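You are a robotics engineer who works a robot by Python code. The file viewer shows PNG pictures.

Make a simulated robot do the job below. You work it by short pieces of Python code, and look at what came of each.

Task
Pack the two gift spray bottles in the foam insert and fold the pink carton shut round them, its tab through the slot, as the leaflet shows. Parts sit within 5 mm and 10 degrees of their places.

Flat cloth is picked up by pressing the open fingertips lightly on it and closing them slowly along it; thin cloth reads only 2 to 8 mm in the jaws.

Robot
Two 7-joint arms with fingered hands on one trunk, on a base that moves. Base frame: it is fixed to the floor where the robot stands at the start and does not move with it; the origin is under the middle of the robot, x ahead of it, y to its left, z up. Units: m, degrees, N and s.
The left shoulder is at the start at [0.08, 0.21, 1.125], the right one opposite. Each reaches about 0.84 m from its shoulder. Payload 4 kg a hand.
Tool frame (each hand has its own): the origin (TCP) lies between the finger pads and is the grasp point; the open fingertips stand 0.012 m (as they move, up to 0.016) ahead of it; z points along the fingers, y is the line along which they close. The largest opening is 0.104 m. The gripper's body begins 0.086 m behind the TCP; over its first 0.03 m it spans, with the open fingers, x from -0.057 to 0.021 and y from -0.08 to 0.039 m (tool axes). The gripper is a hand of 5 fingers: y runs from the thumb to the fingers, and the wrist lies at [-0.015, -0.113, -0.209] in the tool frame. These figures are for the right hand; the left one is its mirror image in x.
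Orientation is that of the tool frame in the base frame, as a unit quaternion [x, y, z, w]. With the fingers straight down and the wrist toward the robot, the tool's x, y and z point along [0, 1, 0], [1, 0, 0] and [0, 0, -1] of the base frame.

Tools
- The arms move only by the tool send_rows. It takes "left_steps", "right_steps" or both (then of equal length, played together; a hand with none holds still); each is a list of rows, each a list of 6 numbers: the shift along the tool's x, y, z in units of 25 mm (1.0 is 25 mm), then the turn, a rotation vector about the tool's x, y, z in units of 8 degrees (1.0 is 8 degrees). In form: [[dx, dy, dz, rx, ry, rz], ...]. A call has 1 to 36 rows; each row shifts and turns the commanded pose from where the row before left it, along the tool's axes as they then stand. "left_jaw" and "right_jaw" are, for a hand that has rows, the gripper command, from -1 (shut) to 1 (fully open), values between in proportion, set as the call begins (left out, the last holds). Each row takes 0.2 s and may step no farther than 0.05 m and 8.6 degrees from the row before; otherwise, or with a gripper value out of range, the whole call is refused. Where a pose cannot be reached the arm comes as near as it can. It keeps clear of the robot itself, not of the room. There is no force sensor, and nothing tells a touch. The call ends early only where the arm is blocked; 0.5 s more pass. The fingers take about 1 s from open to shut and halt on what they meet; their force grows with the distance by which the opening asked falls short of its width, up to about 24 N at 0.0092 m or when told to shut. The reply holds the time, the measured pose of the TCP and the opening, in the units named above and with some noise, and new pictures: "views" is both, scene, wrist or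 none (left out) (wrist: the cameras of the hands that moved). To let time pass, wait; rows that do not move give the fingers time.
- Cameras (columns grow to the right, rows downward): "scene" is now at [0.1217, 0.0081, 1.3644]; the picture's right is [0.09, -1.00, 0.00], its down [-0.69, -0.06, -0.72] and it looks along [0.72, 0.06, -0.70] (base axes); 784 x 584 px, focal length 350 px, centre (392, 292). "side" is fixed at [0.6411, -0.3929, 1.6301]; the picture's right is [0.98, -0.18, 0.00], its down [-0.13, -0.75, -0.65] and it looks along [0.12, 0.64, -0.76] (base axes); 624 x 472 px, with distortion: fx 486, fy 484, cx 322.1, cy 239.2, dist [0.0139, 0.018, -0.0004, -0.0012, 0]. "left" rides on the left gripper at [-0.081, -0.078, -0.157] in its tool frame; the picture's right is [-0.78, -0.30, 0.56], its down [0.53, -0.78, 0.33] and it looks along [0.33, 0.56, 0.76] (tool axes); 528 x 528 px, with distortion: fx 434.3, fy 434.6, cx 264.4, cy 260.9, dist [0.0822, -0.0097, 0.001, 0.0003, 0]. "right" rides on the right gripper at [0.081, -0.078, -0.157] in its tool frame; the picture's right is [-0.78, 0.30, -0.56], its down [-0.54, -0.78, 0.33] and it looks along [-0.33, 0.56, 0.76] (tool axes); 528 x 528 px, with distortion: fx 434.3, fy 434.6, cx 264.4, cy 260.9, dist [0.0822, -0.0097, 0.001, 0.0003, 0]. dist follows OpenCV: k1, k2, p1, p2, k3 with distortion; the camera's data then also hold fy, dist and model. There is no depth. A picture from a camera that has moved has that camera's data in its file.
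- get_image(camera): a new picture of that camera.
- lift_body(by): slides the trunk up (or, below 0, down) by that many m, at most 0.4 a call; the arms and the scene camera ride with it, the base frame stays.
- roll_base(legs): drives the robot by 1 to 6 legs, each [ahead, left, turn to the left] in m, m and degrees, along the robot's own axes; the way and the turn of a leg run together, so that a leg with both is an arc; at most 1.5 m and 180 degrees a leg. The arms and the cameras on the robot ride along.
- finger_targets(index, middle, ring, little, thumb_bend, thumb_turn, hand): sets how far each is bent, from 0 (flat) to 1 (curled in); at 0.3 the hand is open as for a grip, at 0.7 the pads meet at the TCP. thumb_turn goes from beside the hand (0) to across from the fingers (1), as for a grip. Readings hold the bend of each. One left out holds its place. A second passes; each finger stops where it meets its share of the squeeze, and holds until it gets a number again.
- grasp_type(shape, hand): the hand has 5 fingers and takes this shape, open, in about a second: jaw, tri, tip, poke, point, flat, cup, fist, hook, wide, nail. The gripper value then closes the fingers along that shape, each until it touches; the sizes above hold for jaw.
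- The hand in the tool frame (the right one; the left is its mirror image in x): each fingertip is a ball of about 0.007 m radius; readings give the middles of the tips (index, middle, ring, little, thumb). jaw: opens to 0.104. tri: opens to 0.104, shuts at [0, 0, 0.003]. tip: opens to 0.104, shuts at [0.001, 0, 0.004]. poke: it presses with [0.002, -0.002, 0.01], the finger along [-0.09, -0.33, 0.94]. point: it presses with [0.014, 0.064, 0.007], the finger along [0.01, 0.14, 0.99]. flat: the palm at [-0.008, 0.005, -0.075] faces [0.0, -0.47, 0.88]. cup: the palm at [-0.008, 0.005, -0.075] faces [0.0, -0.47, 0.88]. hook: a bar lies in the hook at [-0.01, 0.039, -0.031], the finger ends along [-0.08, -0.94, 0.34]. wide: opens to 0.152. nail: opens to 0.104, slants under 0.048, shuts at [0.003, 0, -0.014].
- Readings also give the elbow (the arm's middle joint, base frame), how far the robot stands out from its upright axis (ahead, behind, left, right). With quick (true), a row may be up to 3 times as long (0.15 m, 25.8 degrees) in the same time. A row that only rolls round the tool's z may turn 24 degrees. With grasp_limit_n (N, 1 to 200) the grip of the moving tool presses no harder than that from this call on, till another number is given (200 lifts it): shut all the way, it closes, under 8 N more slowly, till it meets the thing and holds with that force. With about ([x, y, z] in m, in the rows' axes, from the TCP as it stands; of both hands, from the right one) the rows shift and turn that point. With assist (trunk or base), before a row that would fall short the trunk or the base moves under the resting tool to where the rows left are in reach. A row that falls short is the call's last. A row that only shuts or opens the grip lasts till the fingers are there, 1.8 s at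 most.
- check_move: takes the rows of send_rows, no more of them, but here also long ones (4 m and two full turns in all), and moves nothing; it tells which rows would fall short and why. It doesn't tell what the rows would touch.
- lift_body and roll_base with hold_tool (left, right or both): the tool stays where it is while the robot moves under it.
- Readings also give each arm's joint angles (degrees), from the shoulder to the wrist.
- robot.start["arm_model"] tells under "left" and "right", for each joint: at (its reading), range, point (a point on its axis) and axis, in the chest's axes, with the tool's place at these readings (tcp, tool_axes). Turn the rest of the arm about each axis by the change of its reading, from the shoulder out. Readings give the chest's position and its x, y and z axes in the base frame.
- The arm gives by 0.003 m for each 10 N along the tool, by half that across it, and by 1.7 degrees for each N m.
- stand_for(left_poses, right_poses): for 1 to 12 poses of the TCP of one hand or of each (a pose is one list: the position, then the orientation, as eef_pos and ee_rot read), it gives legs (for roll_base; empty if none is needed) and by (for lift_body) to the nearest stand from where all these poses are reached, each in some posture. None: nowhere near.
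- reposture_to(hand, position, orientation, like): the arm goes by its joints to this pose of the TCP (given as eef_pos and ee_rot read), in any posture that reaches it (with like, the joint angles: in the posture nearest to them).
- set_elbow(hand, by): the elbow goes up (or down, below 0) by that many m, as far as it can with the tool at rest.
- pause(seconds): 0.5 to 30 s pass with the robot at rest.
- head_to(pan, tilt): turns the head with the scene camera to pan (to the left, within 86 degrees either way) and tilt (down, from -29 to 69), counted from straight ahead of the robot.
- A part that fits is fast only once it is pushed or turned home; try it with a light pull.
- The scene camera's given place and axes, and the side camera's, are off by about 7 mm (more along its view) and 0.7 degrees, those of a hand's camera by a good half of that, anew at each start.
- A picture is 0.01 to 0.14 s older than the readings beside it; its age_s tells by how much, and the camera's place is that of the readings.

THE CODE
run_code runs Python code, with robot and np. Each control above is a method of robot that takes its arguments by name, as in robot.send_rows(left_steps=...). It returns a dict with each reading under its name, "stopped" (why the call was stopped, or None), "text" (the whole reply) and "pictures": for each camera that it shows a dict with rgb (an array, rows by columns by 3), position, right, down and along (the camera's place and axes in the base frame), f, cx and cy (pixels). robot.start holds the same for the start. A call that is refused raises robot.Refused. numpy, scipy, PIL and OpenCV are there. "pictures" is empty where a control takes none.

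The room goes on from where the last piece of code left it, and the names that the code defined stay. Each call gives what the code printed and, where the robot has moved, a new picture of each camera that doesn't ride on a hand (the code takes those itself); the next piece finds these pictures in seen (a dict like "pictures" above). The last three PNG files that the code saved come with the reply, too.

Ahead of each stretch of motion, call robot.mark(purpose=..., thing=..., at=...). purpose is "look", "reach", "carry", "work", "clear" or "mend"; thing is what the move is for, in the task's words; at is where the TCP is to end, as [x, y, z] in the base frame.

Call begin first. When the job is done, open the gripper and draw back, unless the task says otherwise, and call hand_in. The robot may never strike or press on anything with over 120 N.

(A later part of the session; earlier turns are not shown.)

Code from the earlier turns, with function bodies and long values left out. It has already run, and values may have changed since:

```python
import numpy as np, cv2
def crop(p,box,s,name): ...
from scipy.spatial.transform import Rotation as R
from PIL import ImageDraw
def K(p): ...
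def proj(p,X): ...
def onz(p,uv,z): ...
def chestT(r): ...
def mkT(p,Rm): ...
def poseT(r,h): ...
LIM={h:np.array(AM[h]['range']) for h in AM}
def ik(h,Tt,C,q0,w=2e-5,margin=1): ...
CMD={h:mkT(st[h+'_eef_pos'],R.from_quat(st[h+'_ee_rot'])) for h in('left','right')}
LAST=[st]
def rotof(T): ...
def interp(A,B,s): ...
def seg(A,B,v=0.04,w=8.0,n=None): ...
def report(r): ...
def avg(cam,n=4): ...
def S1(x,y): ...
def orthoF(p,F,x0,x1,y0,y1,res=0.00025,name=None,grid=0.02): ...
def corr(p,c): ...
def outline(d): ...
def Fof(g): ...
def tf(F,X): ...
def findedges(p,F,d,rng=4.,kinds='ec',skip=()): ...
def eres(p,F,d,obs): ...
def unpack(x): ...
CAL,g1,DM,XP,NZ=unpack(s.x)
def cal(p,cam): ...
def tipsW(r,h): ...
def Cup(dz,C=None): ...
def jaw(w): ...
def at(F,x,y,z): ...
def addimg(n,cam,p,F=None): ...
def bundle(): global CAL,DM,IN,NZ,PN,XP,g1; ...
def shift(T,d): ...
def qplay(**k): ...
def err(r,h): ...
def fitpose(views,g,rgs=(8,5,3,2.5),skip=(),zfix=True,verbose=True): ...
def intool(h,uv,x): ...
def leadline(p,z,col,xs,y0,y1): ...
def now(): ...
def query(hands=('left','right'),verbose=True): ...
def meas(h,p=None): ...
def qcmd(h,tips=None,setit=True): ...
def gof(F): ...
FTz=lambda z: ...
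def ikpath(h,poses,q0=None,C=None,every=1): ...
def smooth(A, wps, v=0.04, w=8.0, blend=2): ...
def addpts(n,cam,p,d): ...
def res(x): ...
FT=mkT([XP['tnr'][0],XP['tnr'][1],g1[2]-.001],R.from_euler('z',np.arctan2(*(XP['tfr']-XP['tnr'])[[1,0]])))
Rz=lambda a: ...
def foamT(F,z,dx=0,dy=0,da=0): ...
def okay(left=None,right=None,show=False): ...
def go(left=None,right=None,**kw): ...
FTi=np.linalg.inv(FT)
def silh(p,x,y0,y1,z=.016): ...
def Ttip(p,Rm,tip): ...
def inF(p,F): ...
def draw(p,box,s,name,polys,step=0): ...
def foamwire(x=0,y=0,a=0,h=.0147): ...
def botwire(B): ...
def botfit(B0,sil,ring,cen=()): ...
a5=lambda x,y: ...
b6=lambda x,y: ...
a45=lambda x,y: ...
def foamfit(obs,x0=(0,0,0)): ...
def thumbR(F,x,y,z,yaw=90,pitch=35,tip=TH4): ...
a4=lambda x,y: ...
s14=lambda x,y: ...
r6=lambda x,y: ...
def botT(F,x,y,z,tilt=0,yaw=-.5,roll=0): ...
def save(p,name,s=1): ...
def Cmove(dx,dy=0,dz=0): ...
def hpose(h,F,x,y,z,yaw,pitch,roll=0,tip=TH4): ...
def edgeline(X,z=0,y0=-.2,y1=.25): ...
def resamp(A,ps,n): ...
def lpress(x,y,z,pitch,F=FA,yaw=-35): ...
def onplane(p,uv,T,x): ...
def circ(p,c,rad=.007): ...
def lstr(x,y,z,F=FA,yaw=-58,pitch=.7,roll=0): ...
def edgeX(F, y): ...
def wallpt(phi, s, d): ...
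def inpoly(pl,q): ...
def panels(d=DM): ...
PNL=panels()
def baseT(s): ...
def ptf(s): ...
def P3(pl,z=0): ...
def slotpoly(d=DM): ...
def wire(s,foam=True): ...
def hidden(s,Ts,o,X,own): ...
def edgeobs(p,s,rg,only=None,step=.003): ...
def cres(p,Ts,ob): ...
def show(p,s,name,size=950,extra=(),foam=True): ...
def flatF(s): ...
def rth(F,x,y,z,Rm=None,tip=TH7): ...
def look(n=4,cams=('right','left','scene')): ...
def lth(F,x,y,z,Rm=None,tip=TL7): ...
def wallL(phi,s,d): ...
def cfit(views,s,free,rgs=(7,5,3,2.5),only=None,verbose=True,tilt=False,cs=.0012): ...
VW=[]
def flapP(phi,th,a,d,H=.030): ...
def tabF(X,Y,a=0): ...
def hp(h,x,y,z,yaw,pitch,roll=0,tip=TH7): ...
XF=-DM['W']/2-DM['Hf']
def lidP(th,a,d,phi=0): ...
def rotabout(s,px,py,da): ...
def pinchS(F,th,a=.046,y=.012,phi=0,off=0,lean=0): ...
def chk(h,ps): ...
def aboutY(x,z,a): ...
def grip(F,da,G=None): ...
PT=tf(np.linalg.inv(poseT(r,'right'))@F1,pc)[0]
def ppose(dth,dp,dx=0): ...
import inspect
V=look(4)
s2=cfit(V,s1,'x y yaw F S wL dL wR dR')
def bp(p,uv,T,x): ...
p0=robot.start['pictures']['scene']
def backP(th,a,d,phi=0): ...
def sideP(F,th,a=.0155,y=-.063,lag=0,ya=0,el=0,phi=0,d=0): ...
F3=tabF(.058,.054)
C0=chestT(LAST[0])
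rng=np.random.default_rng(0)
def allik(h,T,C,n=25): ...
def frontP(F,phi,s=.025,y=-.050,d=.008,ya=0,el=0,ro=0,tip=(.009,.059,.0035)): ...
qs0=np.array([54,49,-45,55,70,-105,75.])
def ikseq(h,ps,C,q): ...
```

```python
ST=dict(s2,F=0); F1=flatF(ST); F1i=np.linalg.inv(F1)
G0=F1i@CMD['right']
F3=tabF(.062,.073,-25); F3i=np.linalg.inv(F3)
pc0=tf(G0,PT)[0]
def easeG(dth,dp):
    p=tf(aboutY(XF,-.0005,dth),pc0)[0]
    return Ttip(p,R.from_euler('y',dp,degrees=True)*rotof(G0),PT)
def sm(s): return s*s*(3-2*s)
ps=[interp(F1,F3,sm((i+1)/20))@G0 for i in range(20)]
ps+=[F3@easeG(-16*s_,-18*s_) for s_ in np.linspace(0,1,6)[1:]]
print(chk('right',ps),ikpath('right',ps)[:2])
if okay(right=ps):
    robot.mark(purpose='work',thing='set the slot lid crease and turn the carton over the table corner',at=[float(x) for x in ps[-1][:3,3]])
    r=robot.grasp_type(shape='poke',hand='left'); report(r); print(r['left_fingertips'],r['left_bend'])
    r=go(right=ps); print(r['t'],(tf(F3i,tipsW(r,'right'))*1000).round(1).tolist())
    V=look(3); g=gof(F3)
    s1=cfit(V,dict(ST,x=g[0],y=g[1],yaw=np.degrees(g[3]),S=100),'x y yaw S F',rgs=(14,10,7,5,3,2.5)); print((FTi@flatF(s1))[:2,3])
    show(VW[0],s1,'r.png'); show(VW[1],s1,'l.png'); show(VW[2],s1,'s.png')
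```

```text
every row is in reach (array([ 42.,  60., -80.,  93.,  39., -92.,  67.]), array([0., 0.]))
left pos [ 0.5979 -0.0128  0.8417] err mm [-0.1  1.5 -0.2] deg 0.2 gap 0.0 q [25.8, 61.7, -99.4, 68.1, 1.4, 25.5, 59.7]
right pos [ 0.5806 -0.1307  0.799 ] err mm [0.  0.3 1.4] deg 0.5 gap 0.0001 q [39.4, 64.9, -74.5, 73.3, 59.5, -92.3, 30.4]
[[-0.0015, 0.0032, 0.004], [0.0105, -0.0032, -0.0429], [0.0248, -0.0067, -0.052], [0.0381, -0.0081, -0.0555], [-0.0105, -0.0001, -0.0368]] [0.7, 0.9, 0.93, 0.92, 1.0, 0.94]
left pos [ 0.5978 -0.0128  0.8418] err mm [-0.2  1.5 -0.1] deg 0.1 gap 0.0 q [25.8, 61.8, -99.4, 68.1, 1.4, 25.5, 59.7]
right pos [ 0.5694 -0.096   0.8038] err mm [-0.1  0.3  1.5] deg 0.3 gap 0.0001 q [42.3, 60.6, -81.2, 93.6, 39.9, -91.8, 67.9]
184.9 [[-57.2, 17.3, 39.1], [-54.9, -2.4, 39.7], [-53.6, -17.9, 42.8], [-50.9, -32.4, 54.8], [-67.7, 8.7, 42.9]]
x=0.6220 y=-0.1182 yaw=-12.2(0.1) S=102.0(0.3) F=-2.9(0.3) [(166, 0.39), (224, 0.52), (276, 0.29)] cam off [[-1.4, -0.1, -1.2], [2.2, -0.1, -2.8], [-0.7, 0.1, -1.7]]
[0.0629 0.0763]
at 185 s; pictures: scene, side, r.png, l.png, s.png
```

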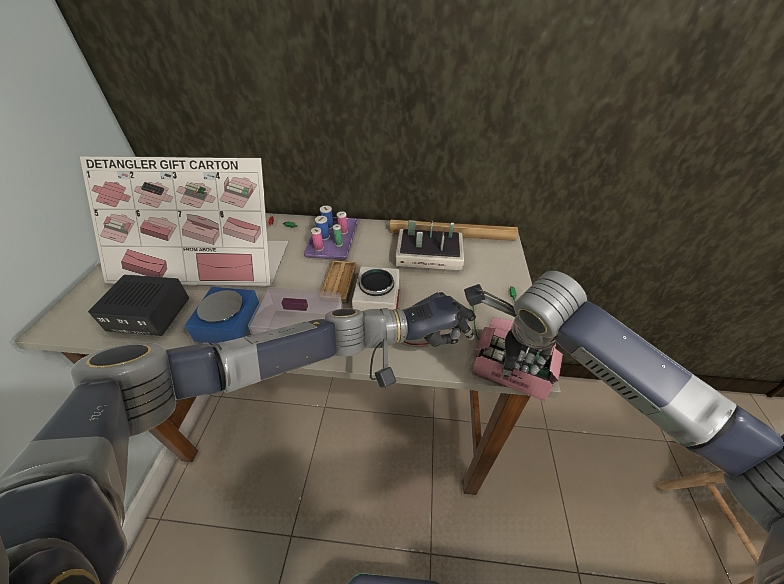

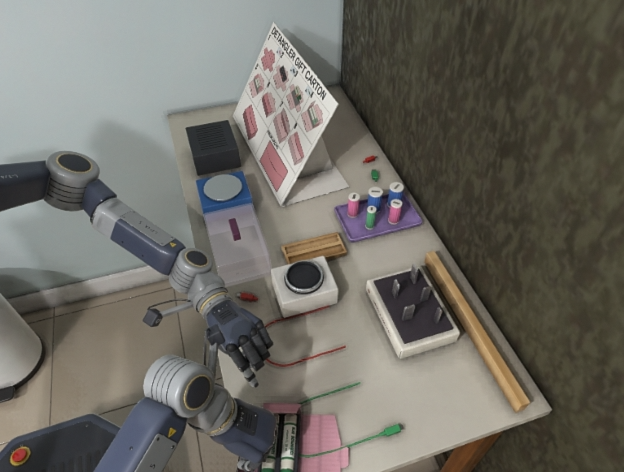

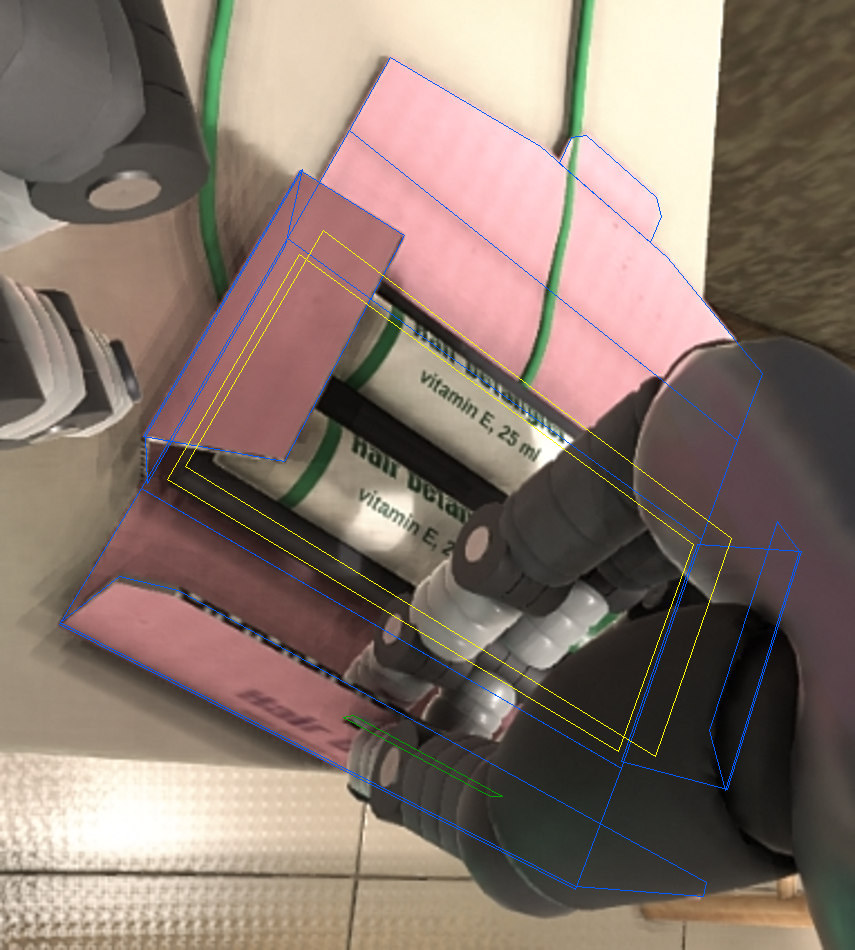

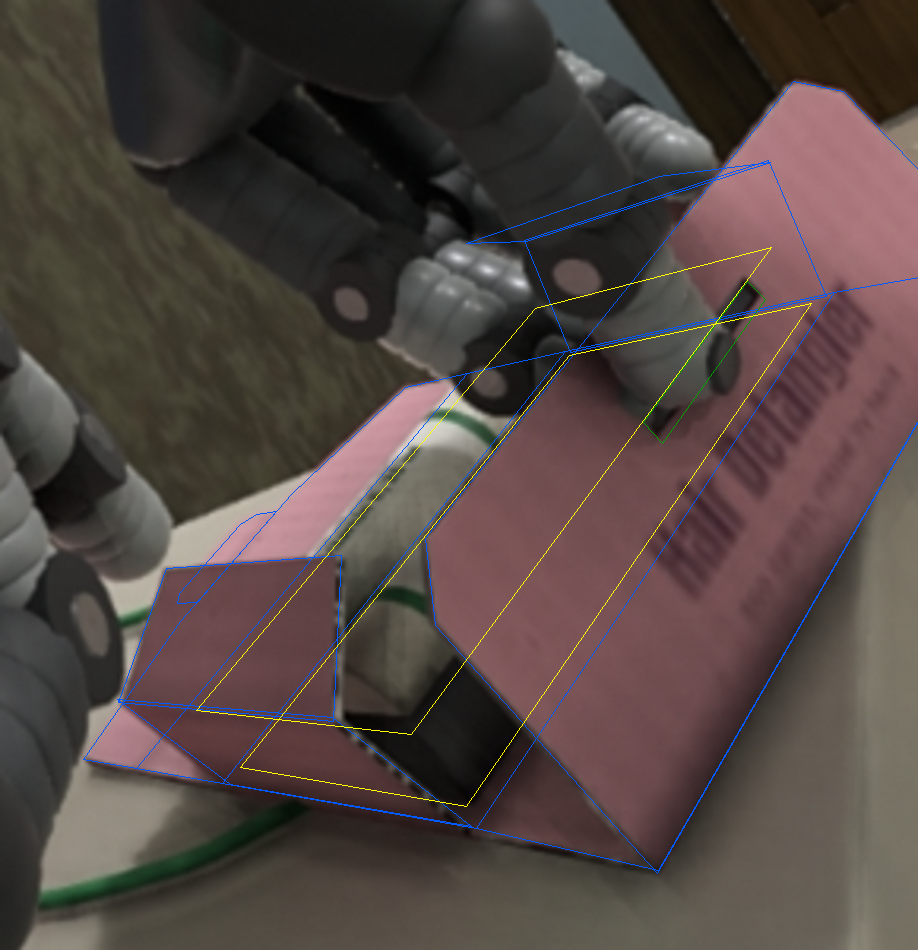

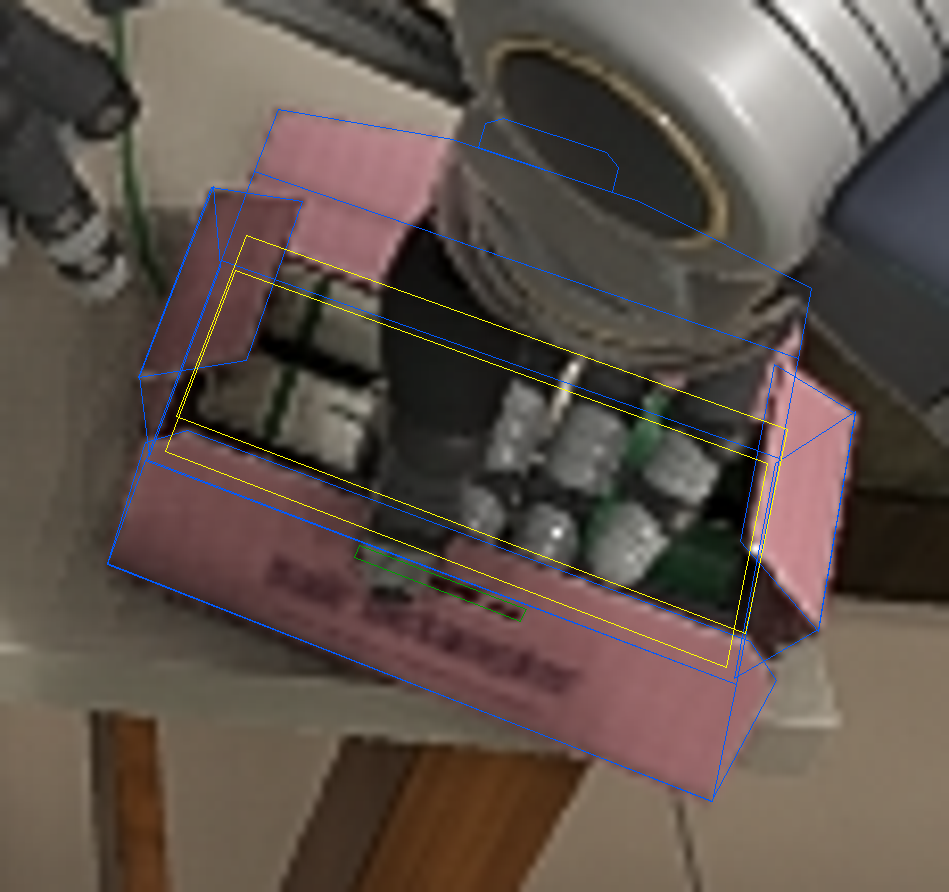

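```python
def tedge(): return [(tf(FT,np.array([[.3,0,0],[0,0,0],[0,.3,0]])),(255,0,0))]
for i,n in ((0,'r.png'),(2,'s.png')): 
    p=VW[i]; 
    draw(p,(0,0,528,528) if i==0 else (440,270,600,420),1.8 if i==0 else 6,n,wire(s1,False)+tedge())
sd=cal(avg('side',3),'side'); draw(sd,(200,330,520,472),3,'d.png',wire(s1,False)+tedge())
```

```text
at 185 s; pictures: r.png, s.png, d.png
```

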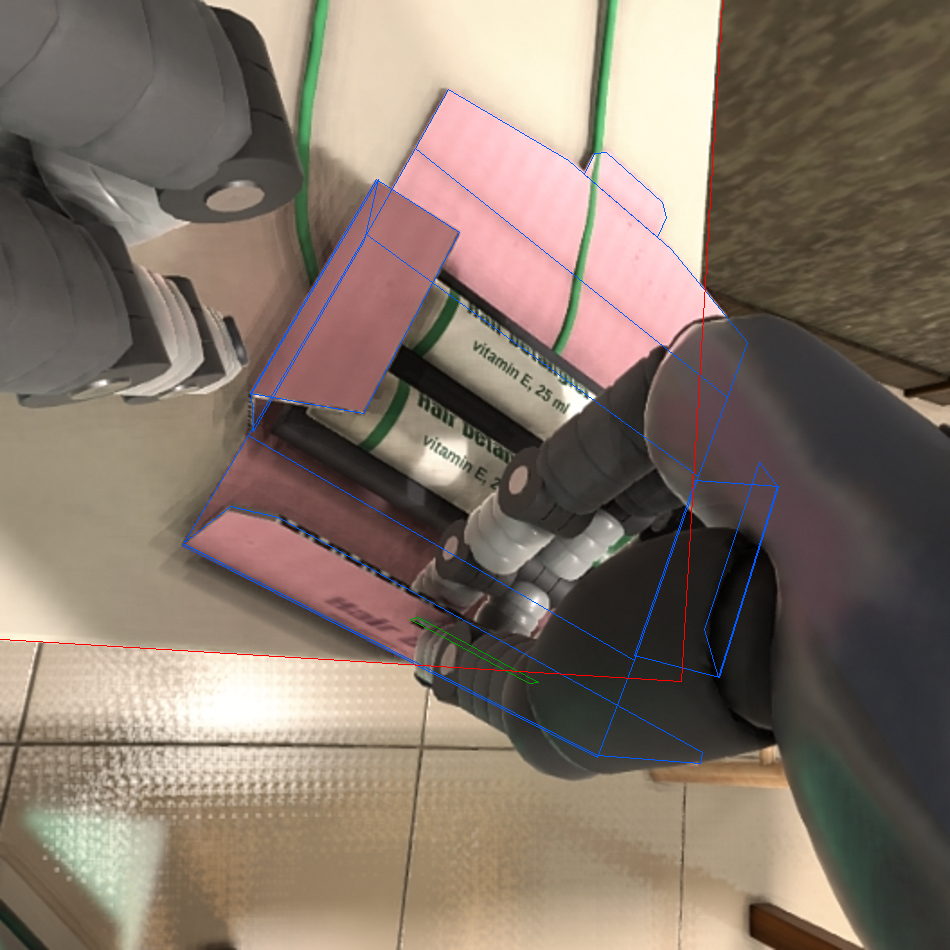

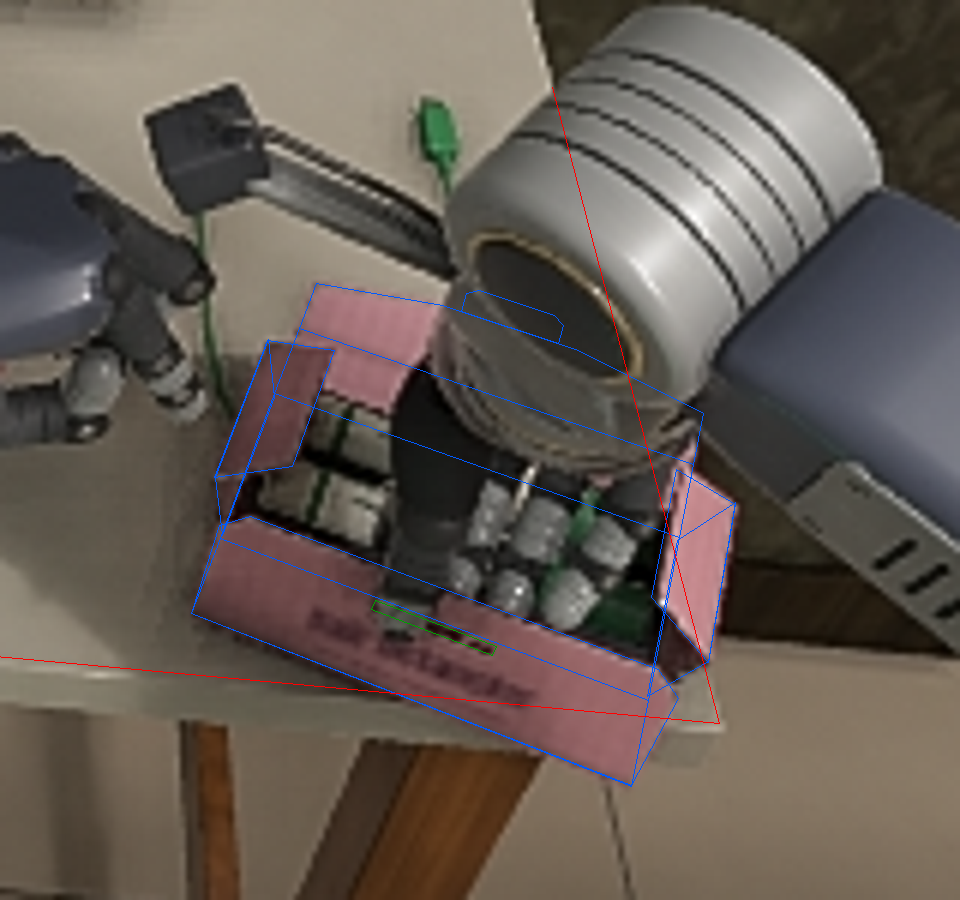

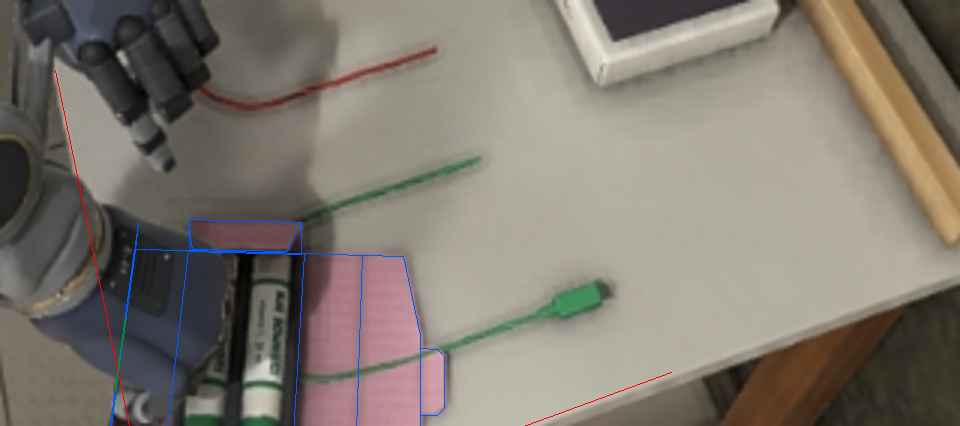

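```python
Fc=flatF(s1); F3=tabF(.0610,.0700,-25); F3i=np.linalg.inv(F3)
G0=np.linalg.inv(Fc)@CMD['right']; pc0=tf(G0,PT)[0]
ps=[interp(Fc,F3,s_)@easeG(-4*s_,-4*s_) for s_ in np.linspace(0,1,6)[1:]]
r=go(right=ps); print(r['t'])
V=look(3); g=gof(F3)
s1=cfit(V,dict(ST,x=g[0],y=g[1],yaw=np.degrees(g[3]),S=98),'x y yaw S F',rgs=(14,10,7,5,3,2.5)); print((FTi@flatF(s1))[:2,3])
TLf=poseT(r,'left')
crop(V[2],(400,280,500,360),9,'s.png'); save(V[0],'r.png',1.8)
print(proj(V[2],tipsW(r,'left')))
```

```text
left pos [ 0.598  -0.0126  0.8417] err mm [ 0.   1.7 -0.2] deg 0.1 gap 0.0 q [25.8, 61.8, -99.4, 68.1, 1.4, 25.5, 59.7]
right pos [ 0.5663 -0.098   0.804 ] err mm [-1.5 -0.5  1. ] deg 0.2 gap 0.0001 q [42.6, 59.3, -82.7, 96.8, 34.1, -93.7, 75.0]
186.2
x=0.6210 y=-0.1230 yaw=-15.9(0.1) S=98.0(0.4) F=-2.7(0.3) [(144, 0.44), (224, 0.61), (255, 0.3)] cam off [[-0.7, 0.5, -0.9], [1.9, -0.3, -2.8], [-1.2, -0.2, -1.0]]
[0.0612 0.0717]
[[470.0274 335.9058]
 [450.1121 324.7184]
 [442.2539 317.5852]
 [437.982  312.8836]
 [455.5629 331.3328]]
at 186 s; pictures: scene, side, s.png, r.png
```

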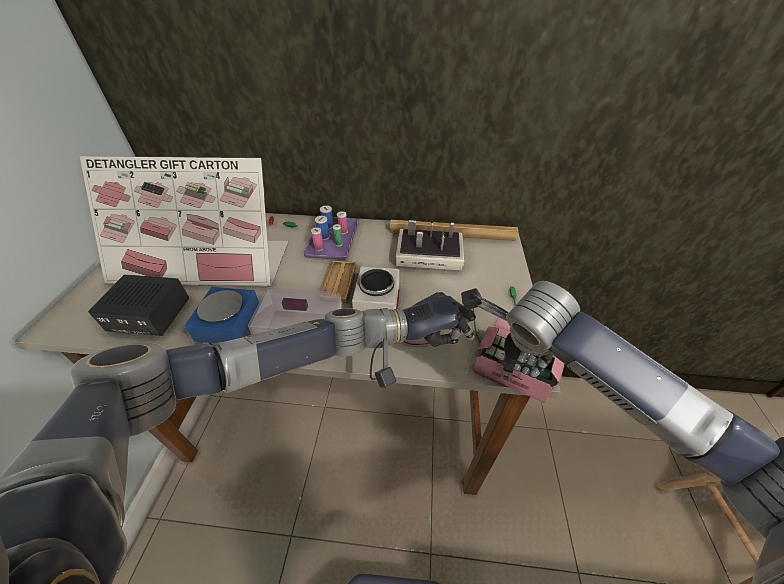

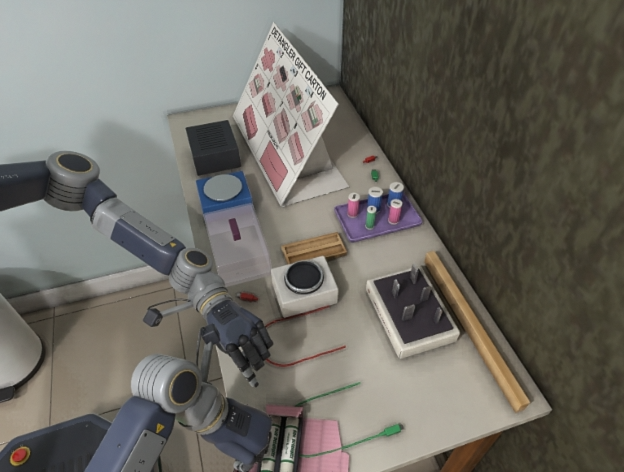

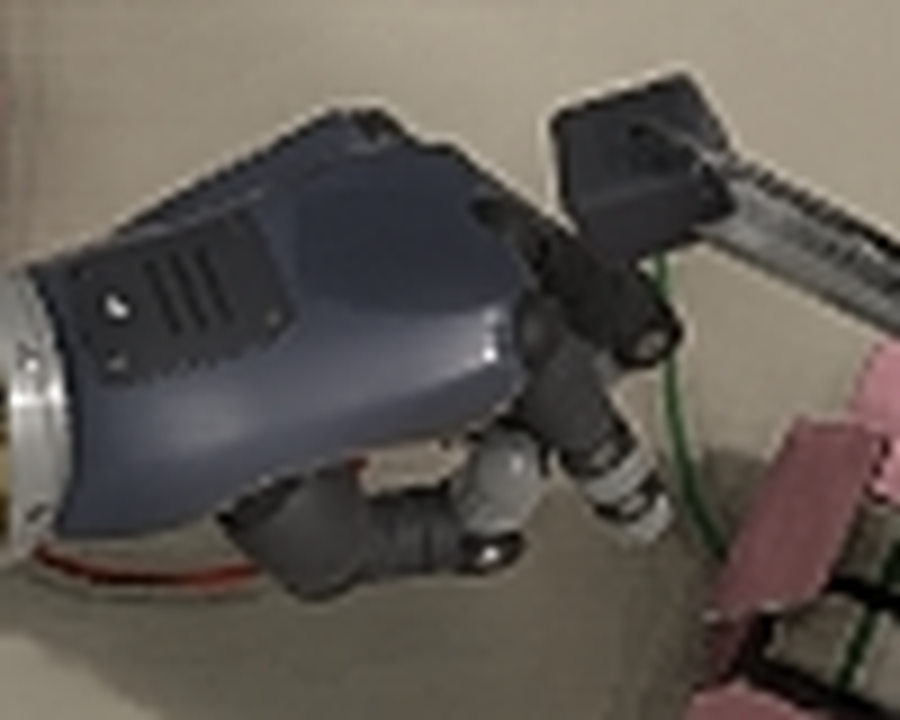

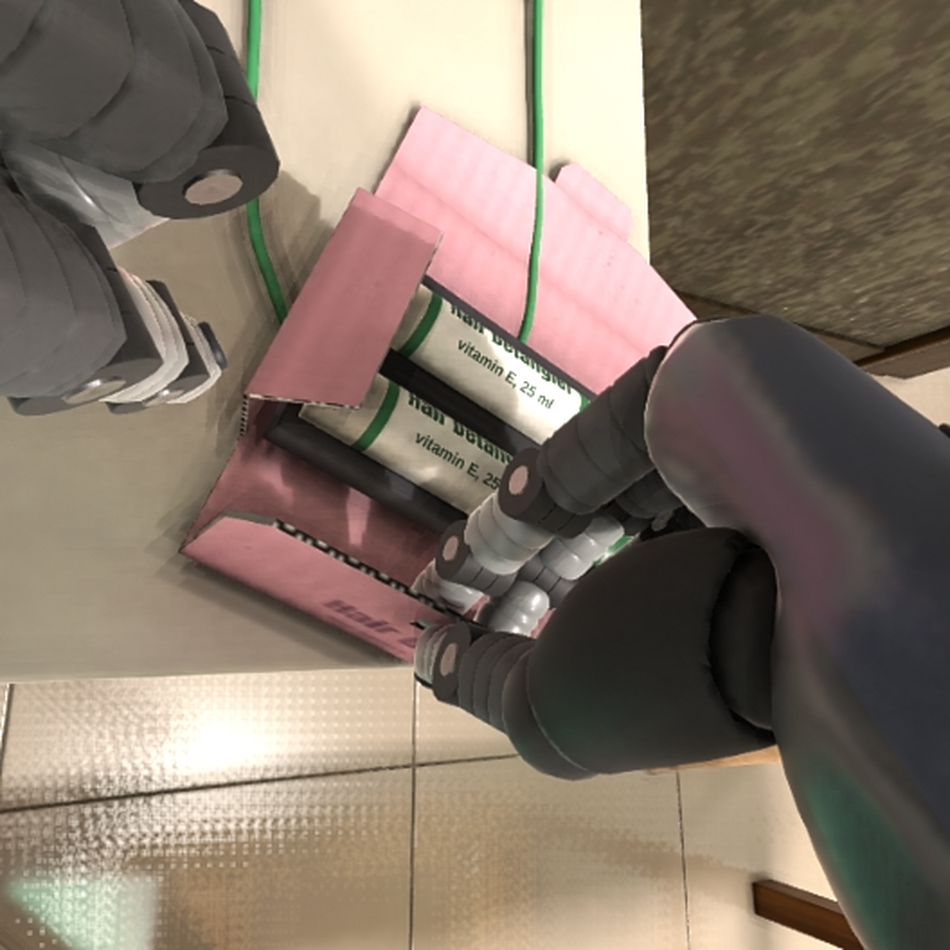

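```python
for nm,uv,x in (('mid PIP',(214,187),.001),('ix PIP',(95,390),-.014),('ix DIP',(170,395),-.011),('nail',(212,345),-.002)):
    P,t=bp(V[0],np.array(uv)/1.8-.5,TLf,x); print(nm,P.round(1))
for nm,uv,x in (('th IP',(490,552),-.018),('th MCP',(320,560),-.012),('th CMC',(265,505),-.008)):
    P,t=bp(V[2],np.array(uv)/9+[400,280]-.5,TLf,x); print(nm,P.round(1))
def chain(pts,rs):
    out=[]
    for a,b,ra,rb in zip(pts[:-1],pts[1:],rs[:-1],rs[1:]):
        n=max(2,int(np.linalg.norm(np.subtract(a,b))/4))
        out+=[np.r_[np.add(a,np.subtract(b,a)*s),ra+(rb-ra)*s] for s in np.linspace(0,1,n)]
    return np.array(out)/1000
def handm(h,shape,gap=0):
    t=gap*500+7.5; I=lambda v:np.interp(t,[7.5,42.5,59.5],v); P={}
    def fing(x0,x1,dz=0): return chain([(x0,29,-78+dz),((x0+x1)/2,I([22,46,54]),I([-32.5,-36,-38])+dz),(x1,t+I([5,3,0]),-11+dz),(x1,t,3.5+dz)],[10.5,9.3,8.3,7.2])
    def curl(x0,x1,dz=0): return chain([(x0,28,-79+dz),(x0,26,-31+dz),((x0+x1)/2,2,-29+dz),(x1,-5,-44+dz)],[10.5,9.3,8.3,7.2])
    if shape=='poke':
        P['index']=chain([(9,29,-78),(6,19,-33),(3,9,-10),(1.5,3.2,4)],[10.5,9.3,8.3,7.2]); P['mid']=curl(-10,-10.5)
        P['thumb']=chain([(6,-27,-90),(7,-36,-70),(8,-42,-52),(9,-23,-27),(10.5,0,-37)],[12,14.5,11.5,9.5,7.2])
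    else:
        P['index']=fing(10,9 if shape!='tip' else 2); P['mid']=curl(-10,-10.5) if shape=='tip' else fing(-10,-9.5)
        m=I([30,48,55]); P['thumb']=chain([(6,-27,-90),(4,-(27+m)/2+2,-68),(2,-m,I([-46,-49,-53])),(1,-I([17,47,60]),-16),(0,-t,3.2)],[12,14.5,11.5,9.5,7.2])
    P['ring']=np.r_[fing(-28,-27,-4),fing(-46,-43,-18)] if shape=='jaw' else np.r_[curl(-28,-25,-7),curl(-46,-37,-14)]
    P['palm']=np.concatenate([chain([(x,24,-88),(x,-12,-106),(x*.6-6,-42,-118)],[14,17,22]) for x in(8,-6,-20,-32,-43)])
    P['wrist']=chain([(-15,-58,-136),(-15,-85,-172),(-15,-113,-209)],[34,36,45])
    P['cam']=chain([(15,-80,-165),(65,-84,-168),(88,-86,-168)],[8,10,24])
    if h=='left':
        for v in P.values(): v[:,0]*=-1
    return P
def polyd(P,Q): # distance of 3D points (panel frame) to a convex polygon in z=0
    Q=np.array(Q,float); A=Q; B=np.roll(Q,-1,0); e=B-A; w=P[:,None,:2]-A
    cr=e[:,0]*w[...,1]-e[:,1]*w[...,0]; ins=(cr>=0).all(1)|(cr<=0).all(1)
    s=np.clip((w*e).sum(-1)/(e*e).sum(-1),0,1); d=np.linalg.norm(w-s[...,None]*e,axis=-1).min(1)
    return np.hypot(np.where(ins,0,d),P[:,2]+.0005)-.0006
def boxd(P,lo,hi):
    q=np.maximum(np.array(lo)-P,P-np.array(hi)); return np.linalg.norm(np.maximum(q,0),axis=1)+np.minimum(q.max(1),0)
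def envd(P,s):
    Ts=ptf(s); D={k:polyd(tf(np.linalg.inv(Ts[k]),P),PNL[k][3]) for k in PNL}
    B=tf(np.linalg.inv(Ts['base']),P); D['foam']=boxd(B,(-.032,-.068,0),(.032,.068,.0147))
    for k,x in(('botF',-.015),('botR',.017)): D[k]=np.hypot(np.hypot(B[:,0]-x,B[:,2]-.0148),np.maximum(abs(B[:,1])-.052,0))-.0107
    Q=tf(FTi,P); D['table']=boxd(Q,(0,0,-.03),(.6,1.3,0)); D['leg']=boxd(Q,(.02,.04,-.7),(.08,.11,-.03)); D['white']=boxd(Q,(.145,.335,0),(.262,.429,.07)); D['clear']=boxd(Q,(0.03,.455,0),(.22,.7,.1)); D['plug']=boxd(Q,(.06,.385,0),(.11,.435,.015))
    return D
def clear(s,L=None,Rr=None,lim=.006):
    W={};out=[]
    for h,a in(('L',L),('R',Rr)):
        if a is None: continue
        for k,v in a[1].items():
            P=tf(a[0],v[:,:3]); W[h+k]=(P,v[:,3])
            for e,d in envd(P,s).items():
                m=(d-v[:,3]).min()
                if m<lim: out.append((m,h+k,e))
    for a in W:
        for b in W:
            if a[0]=='L' and b[0]=='R':
                m=(np.linalg.norm(W[a][0][:,None]-W[b][0],axis=-1)-W[a][1][:,None]-W[b][1]).min()
                if m<lim+.014: out.append((m,a,b))
    return ' '.join('%s-%s:%.1f'%(a,b,m*1000) for m,a,b in sorted(out))
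MLp=handm('left','poke'); MR0=handm('right','jaw',0)
print(clear(s1,(TLf,MLp),(poseT(r,'right'),MR0),lim=.012))
def showhand(p,T,M,name,s=1.8,box=None):
    box=box or (0,0)+p['rgb'].shape[1::-1]
    im=draw(p,box,s,None,[]); d=ImageDraw.Draw(im)
    for v in M.values():
        P=tf(T,v[::3,:3]); U=(proj(p,P)+.5-np.array(box[:2]))*s; z=(P-p['position'])@np.array(p['along'])
        for u,zz,rr_ in zip(U,z,v[::3,3]):
            if zz>.03: k=rr_/zz*K(p)[0,0]*s; d.ellipse([u[0]-k,u[1]-k,u[0]+k,u[1]+k],outline=(0,255,0))
    im.save(name)
showhand(V[2],TLf,MLp,'s.png',6,(340,270,500,400)); showhand(V[1],poseT(r,'right'),MR0,'l.png')
```

```text
mid PIP [  1.   34.4 -30.9]
ix PIP [-14.   11.1 -28.8]
ix DIP [-11.    3.8  -4.2]
nail [-2.   5.   9.4]
th IP [-18.  -15.1 -37.8]
th MCP [-12.  -38.2 -63.2]
th CMC [ -8.  -34.2 -83. ]
Rthumb-S:-4.0 Rring-S:2.0 Rmid-S:2.7 Rindex-S:3.8
at 186 s; pictures: s.png, l.png
```

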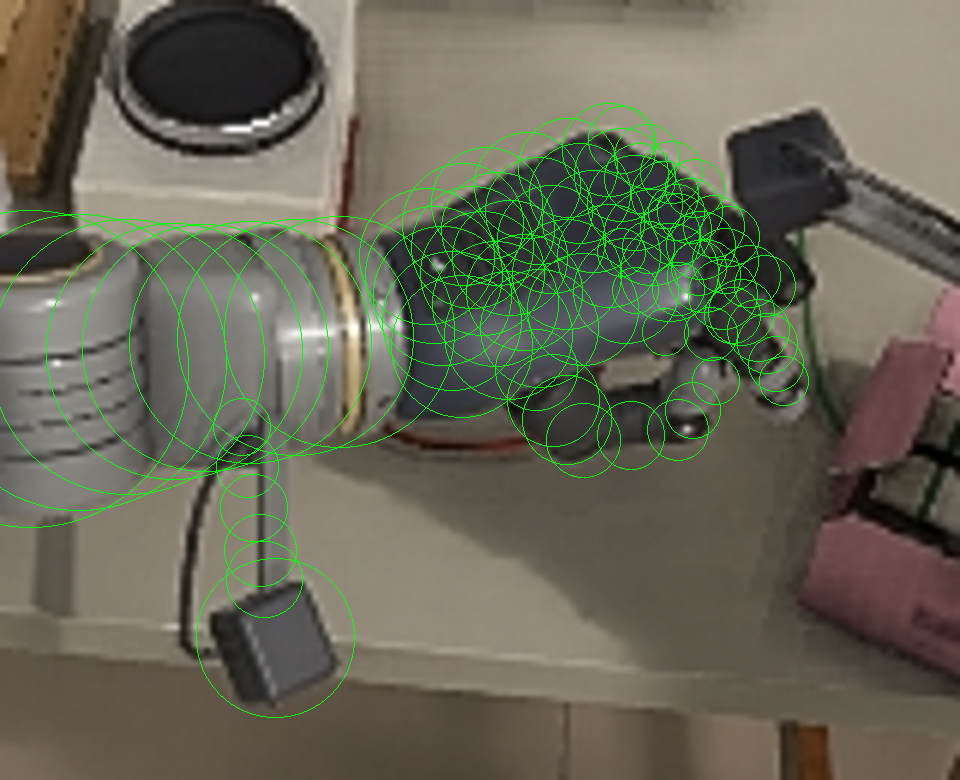

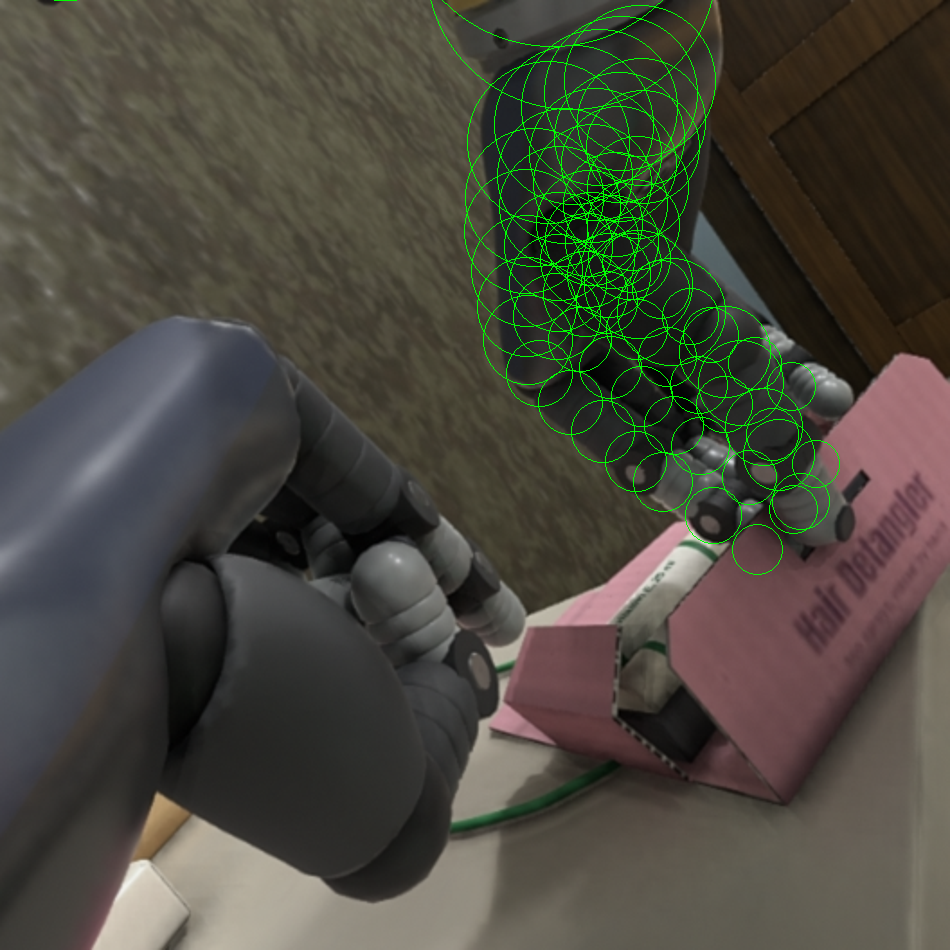

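```python
src=inspect.getsource(handm).replace("(x0,26,-31+dz),((x0+x1)/2,2,-29+dz)","(x0,33,-31+dz),((x0+x1)/2,8,-28+dz)").replace("(8,-42,-52),(9,-23,-27)","(8,-41,-55),(10,-20,-32)")
exec(src); MLp=handm('left','poke'); MR7=handm('right','tri',.07)
ST=dict(s1,F=0,S=96); F1=flatF(ST); F1i=np.linalg.inv(F1)
PK=np.array([-.0015,.0032,.004]); IX7=np.array([.009,.0425,.0038])
def lp(x,y,z,yaw=-80,pitch=20,roll=0): return hpose('left',F1,x,y,z,yaw,pitch,roll,tip=PK)
R0s=R.from_matrix(np.array([[1,0,0],[0,0,-1],[0,1,0]]).T)
def rp(x,y,z,ro=0,ya=0,el=0,tip=IX7):
    return Ttip(at(F1,x,y,z),rotof(F1)*R.from_euler('z',-ya,degrees=True)*R.from_euler('x',-el,degrees=True)*R.from_euler('y',-ro,degrees=True)*R0s,np.array(tip))
def fw(phi,s=.025,d=.008): return lidP(0,s-DM['Hf'],d,phi)
def bw(phi,s=.024,d=.008): return backP(0,s-DM['Hb'],d,phi)
for yaw,pitch,roll in((-80,20,0),(-70,15,0),(-60,10,0),(-90,25,0),(-70,15,-15),(-70,15,15)):
    T=lp(.020,-.008,.0325,yaw,pitch,roll)
    print(yaw,pitch,roll,(tf(F1i@T,[[-.006,.019,-.033]])*1000).round(0),[clear(dict(ST,F=f,S=min(96,178-f)),(T,MLp),lim=.005).replace('Lindex-botR','b') for f in(60,70,78,86)])
Rk=[rp(fw(0)[0],-.055,fw(0)[1],0,12),rp(fw(88)[0],-.05,fw(88)[1],0,12)]+[sideP(F1,t,y=-.061) for t in(0,40,80,123)]+[rp(bw(0)[0],-.06,bw(0)[1],20,tip=(.002,.059,.004)),rp(bw(50)[0],-.055,bw(50)[1],83,0,10,tip=(.002,.059,.004))]
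Lk=[lp(.020,-.008,.0325,-70,15),lp(.058,.003,.045,-60,25),lp(.043,.003,.031,-60,25),lp(.017,.03,.0325,-55,10),lp(-.018,-.025,.04,-55,25)]
ql0=np.array(LAST[0]['left_joint angles']); C0=chestT(LAST[0])
for dx,dh,dz in((0,0,0),(0,0,-.06),(0,0,-.12),(.05,0,0),(.05,0,-.06),(.05,0,-.12),(.06,-6,-.06),(.09,-6,-.06)):
    C=shift(C0,C0[:3,0]*dx+[0,0,dz]); C[:3,:3]=Rz(dh).as_matrix()@C[:3,:3]
    Q,w=ikseq('right',Rk,C,qs0); Q2,w2=ikseq('left',Lk,C,ql0)
    print(dx,dh,dz,'R %.1f'%w,Q[:,3].round(0).astype(int).tolist(),Q[:,5].round(0).astype(int).tolist(),'L %.1f'%w2,Q2[:,3].round(0).astype(int).tolist(),Q2[:,5].round(0).astype(int).tolist())
```

```text
-80 20 0 [[ 16. -11.  73.]] ['b:0.1 Lthumb-S:4.3', 'b:0.1', 'b:0.1 Lindex-S:2.6', 'Lindex-S:-1.3 b:0.1']
-70 15 0 [[ 18. -15.  72.]] ['b:0.1 Lthumb-S:4.0', 'b:0.1', 'b:0.1 Lindex-S:2.9', 'Lindex-S:-1.3 b:0.1']
-60 10 0 [[ 21. -18.  72.]] ['b:0.1', 'b:0.1', 'b:0.1 Lindex-S:3.4', 'Lindex-S:-1.3 b:0.1']
-90 25 0 [[15. -7. 73.]] ['b:0.1', 'b:0.1', 'b:0.1 Lindex-S:2.6', 'Lindex-S:-1.3 b:0.1']
-70 15 -15 [[ 28. -11.  72.]] ['b:0.1', 'b:0.1', 'b:0.1 Lindex-S:4.0', 'Lindex-S:-1.3 b:0.1']
-70 15 15 [[  8. -18.  70.]] ['Lthumb-S:-0.4 b:0.1', 'b:0.1 Lindex-S:4.2', 'b:0.1 Lindex-S:1.1', 'Lindex-S:-1.3 b:0.1']
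0 0 0 R 0.1 [94, 95, 29, 52, 49, 6, 67, 75] [-93, -93, -85, -68, -62, -89, -91, -65] L 7.2 [3, 3, 3, 27, 49] [59, 52, 53, 40, 22]
0 0 -0.06 R 0.0 [101, 101, 42, 63, 62, 37, 74, 86] [-98, -98, -90, -71, -60, -79, -94, -66] L 0.4 [3, 3, 18, 34, 55] [64, 56, 48, 41, 21]
0 0 -0.12 R 0.0 [106, 105, 49, 70, 72, 53, 79, 94] [-101, -101, -94, -75, -60, -72, -97, -69] L 0.0 [12, 15, 25, 37, 59] [64, 53, 47, 44, 22]
0.05 0 0 R 0.0 [101, 103, 47, 64, 60, 29, 77, 83] [-102, -102, -91, -74, -66, -87, -95, -70] L 0.0 [29, 29, 35, 48, 63] [46, 38, 35, 27, 11]
0.05 0 -0.06 R 0.0 [109, 109, 57, 74, 72, 50, 84, 93] [-107, -106, -95, -77, -66, -80, -99, -73] L 0.0 [37, 38, 43, 53, 69] [46, 37, 33, 29, 11]
0.05 0 -0.12 R 0.0 [114, 113, 64, 81, 82, 64, 89, 102] [-109, -108, -99, -81, -66, -74, -101, -75] L 0.0 [40, 42, 48, 55, 73] [48, 37, 34, 33, 12]
0.06 -6 -0.06 R 0.0 [108, 108, 55, 72, 71, 48, 83, 93] [-103, -103, -93, -74, -63, -78, -96, -70] L 0.0 [51, 51, 55, 64, 78] [37, 29, 26, 22, 5]
0.09 -6 -0.06 R 0.0 [112, 113, 63, 78, 76, 55, 89, 97] [-109, -108, -96, -79, -67, -80, -99, -75] L 0.0 [60, 60, 64, 72, 84] [31, 22, 20, 16, -1]
at 186 s; pictures: none, as the robot has not moved
```

```python
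r=LAST[0]; bx,by,bh=r['robot x, y, heading']
B0=mkT([bx,by,0],Rz(bh)); leg=[.06,0,-4]
B1=B0@mkT([.06,-.0021,-.06],Rz(-4)); Mv=B1@np.linalg.inv(B0); Mvi=np.linalg.inv(Mv)
RH=rp(-.074,-.105,-.010,0,14); LH=lp(.018,.030,.075,-65,15)
RH0=Mvi@RH; LH0=Mvi@LH
T0=CMD['right']; up=shift(T0,-T0[:3,2]*.028)
mid=shift(interp(up,RH0,.35),[0,0,.03])
rr=[T0,shift(T0,-T0[:3,2]*.003)]+smooth(T0,[(up,.014,8),(mid,.03,7.8),(RH0,.03,7.8)],blend=1)
l=[CMD['left']]*6; l+=resamp(CMD['left'],seg(CMD['left'],LH0),len(rr)-6)
MR3=handm('right','jaw',.03)
for i,(a,b) in enumerate(zip(l,rr)): print(i,(tf(F1i,b[:3,3])[0]*1000).round(0),clear(ST,(a,MLp),(b,MR3)))
print(okay(l,rr,show=True),ikpath('right',rr)[:2],ikpath('left',l)[:2])
MRo=handm('right','tri',.104)
for s_ in(.5,1): 
    Mx=shift(interp(np.eye(4),Mv,s_),[0,0,.06*s_]); print(clear(ST,(Mx@LH0,MLp),(Mx@RH0,MRo),lim=.02))
print(clear(ST,(LH,MLp),(RH,MRo),lim=.02))
```

```text
0 [-58.  10.  43.] 
1 [-58.  10.  46.] 
2 [-55.  10.  56.] 
3 [-55.   8.  68.] 
4 [-58.   4.  76.] 
5 [-62.  -3.  83.] 
6 [-67.  -9.  89.] 
7 [-72. -15.  95.] 
8 [-76. -22. 102.] 
9 [-81. -28. 106.] 
10 [-86. -35. 106.] 
11 [-92. -42. 105.] 
12 [-97. -49. 103.] 
13 [-102.  -56.  102.] 
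14 [-107.  -63.  100.] 
15 [-113.  -70.   99.] 
16 [-118.  -77.   97.] 
17 [-123.  -84.   96.] 
18 [-128.  -91.   94.] 
19 [-134.  -98.   92.] 
every row is in reach
True (array([  93.,    7.,  -48.,  109.,   63., -110.,  105.]), array([0., 0.])) (array([  -2.,  102., -129.,   57.,    1.,   36.,  102.]), array([0., 0.]))
at 186 s; pictures: scene, side
```

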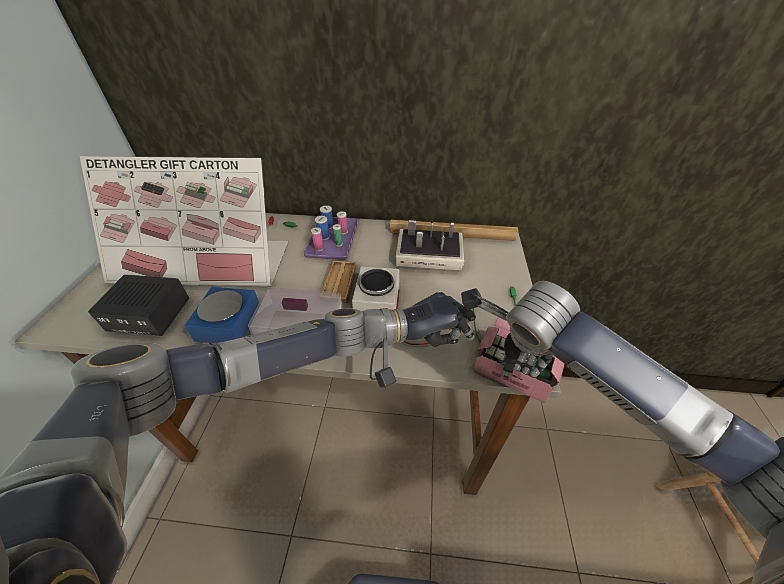

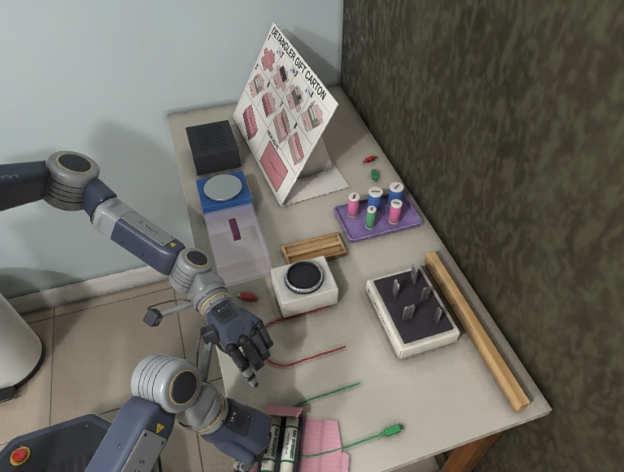

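```python
RH=rp(-.076,-.100,-.010,0,24); RH0=Mvi@RH
mid=shift(interp(up,RH0,.35),[0,0,.025])
rr=[T0,shift(T0,-T0[:3,2]*.003)]+smooth(T0,[(up,.014,8),(mid,.03,7.8),(RH0,.03,7.8)],blend=1)
l=[CMD['left']]*6; l+=resamp(CMD['left'],seg(CMD['left'],LH0),len(rr)-6)
print([clear(ST,(a,MLp),(b,MR3)) for a,b in zip(l,rr)])
robot.mark(purpose='reach',thing='front wall of the pink carton (right hand) and rear bottle (left hand holds the carton down)',at=[float(x) for x in RH[:3,3]])
r=go(l,rr,right_jaw=jaw(.03)); print(r['t'],r['right_elbow'],r['left_elbow'],r['chest position'])
V=look(2); s1=cfit(V[1:],dict(ST),'x y yaw S F'); print((FTi@flatF(s1))[:2,3])
show(VW[0],s1,'l.png'); save(V[0],'r.png',1.5)
```

```text
['', '', '', '', '', '', '', '', '', '', '', '', '', '', '', '', '', '', '', '', '']
left pos [ 0.5943 -0.0633  0.8982] err mm [ 0.6  0.3 -0.2] deg 0.1 gap 0.0 q [-1.3, 102.8, -129.2, 58.5, 1.8, 35.2, 101.8]
right pos [ 0.4643 -0.1729  0.8529] err mm [-0.7  0.8  0. ] deg 0.5 gap 0.0303 q [92.4, -5.5, -41.3, 117.5, 53.5, -109.2, 105.0]
191.8 [0.133, -0.1446, 0.8294] [0.369, 0.278, 1.2071] [0.0407, 0.0038, 1.1262]
x=0.6226 y=-0.1229 yaw=-16.0(0.1) S=92.4(0.9) F=-5.1(0.8) [(280, 0.31), (306, 0.2)] cam off [[0.3, -0.7, -0.1], [-0.3, 0.7, -1.2]]
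[0.0629 0.0716]
at 192 s; pictures: scene, side, l.png, r.png
```

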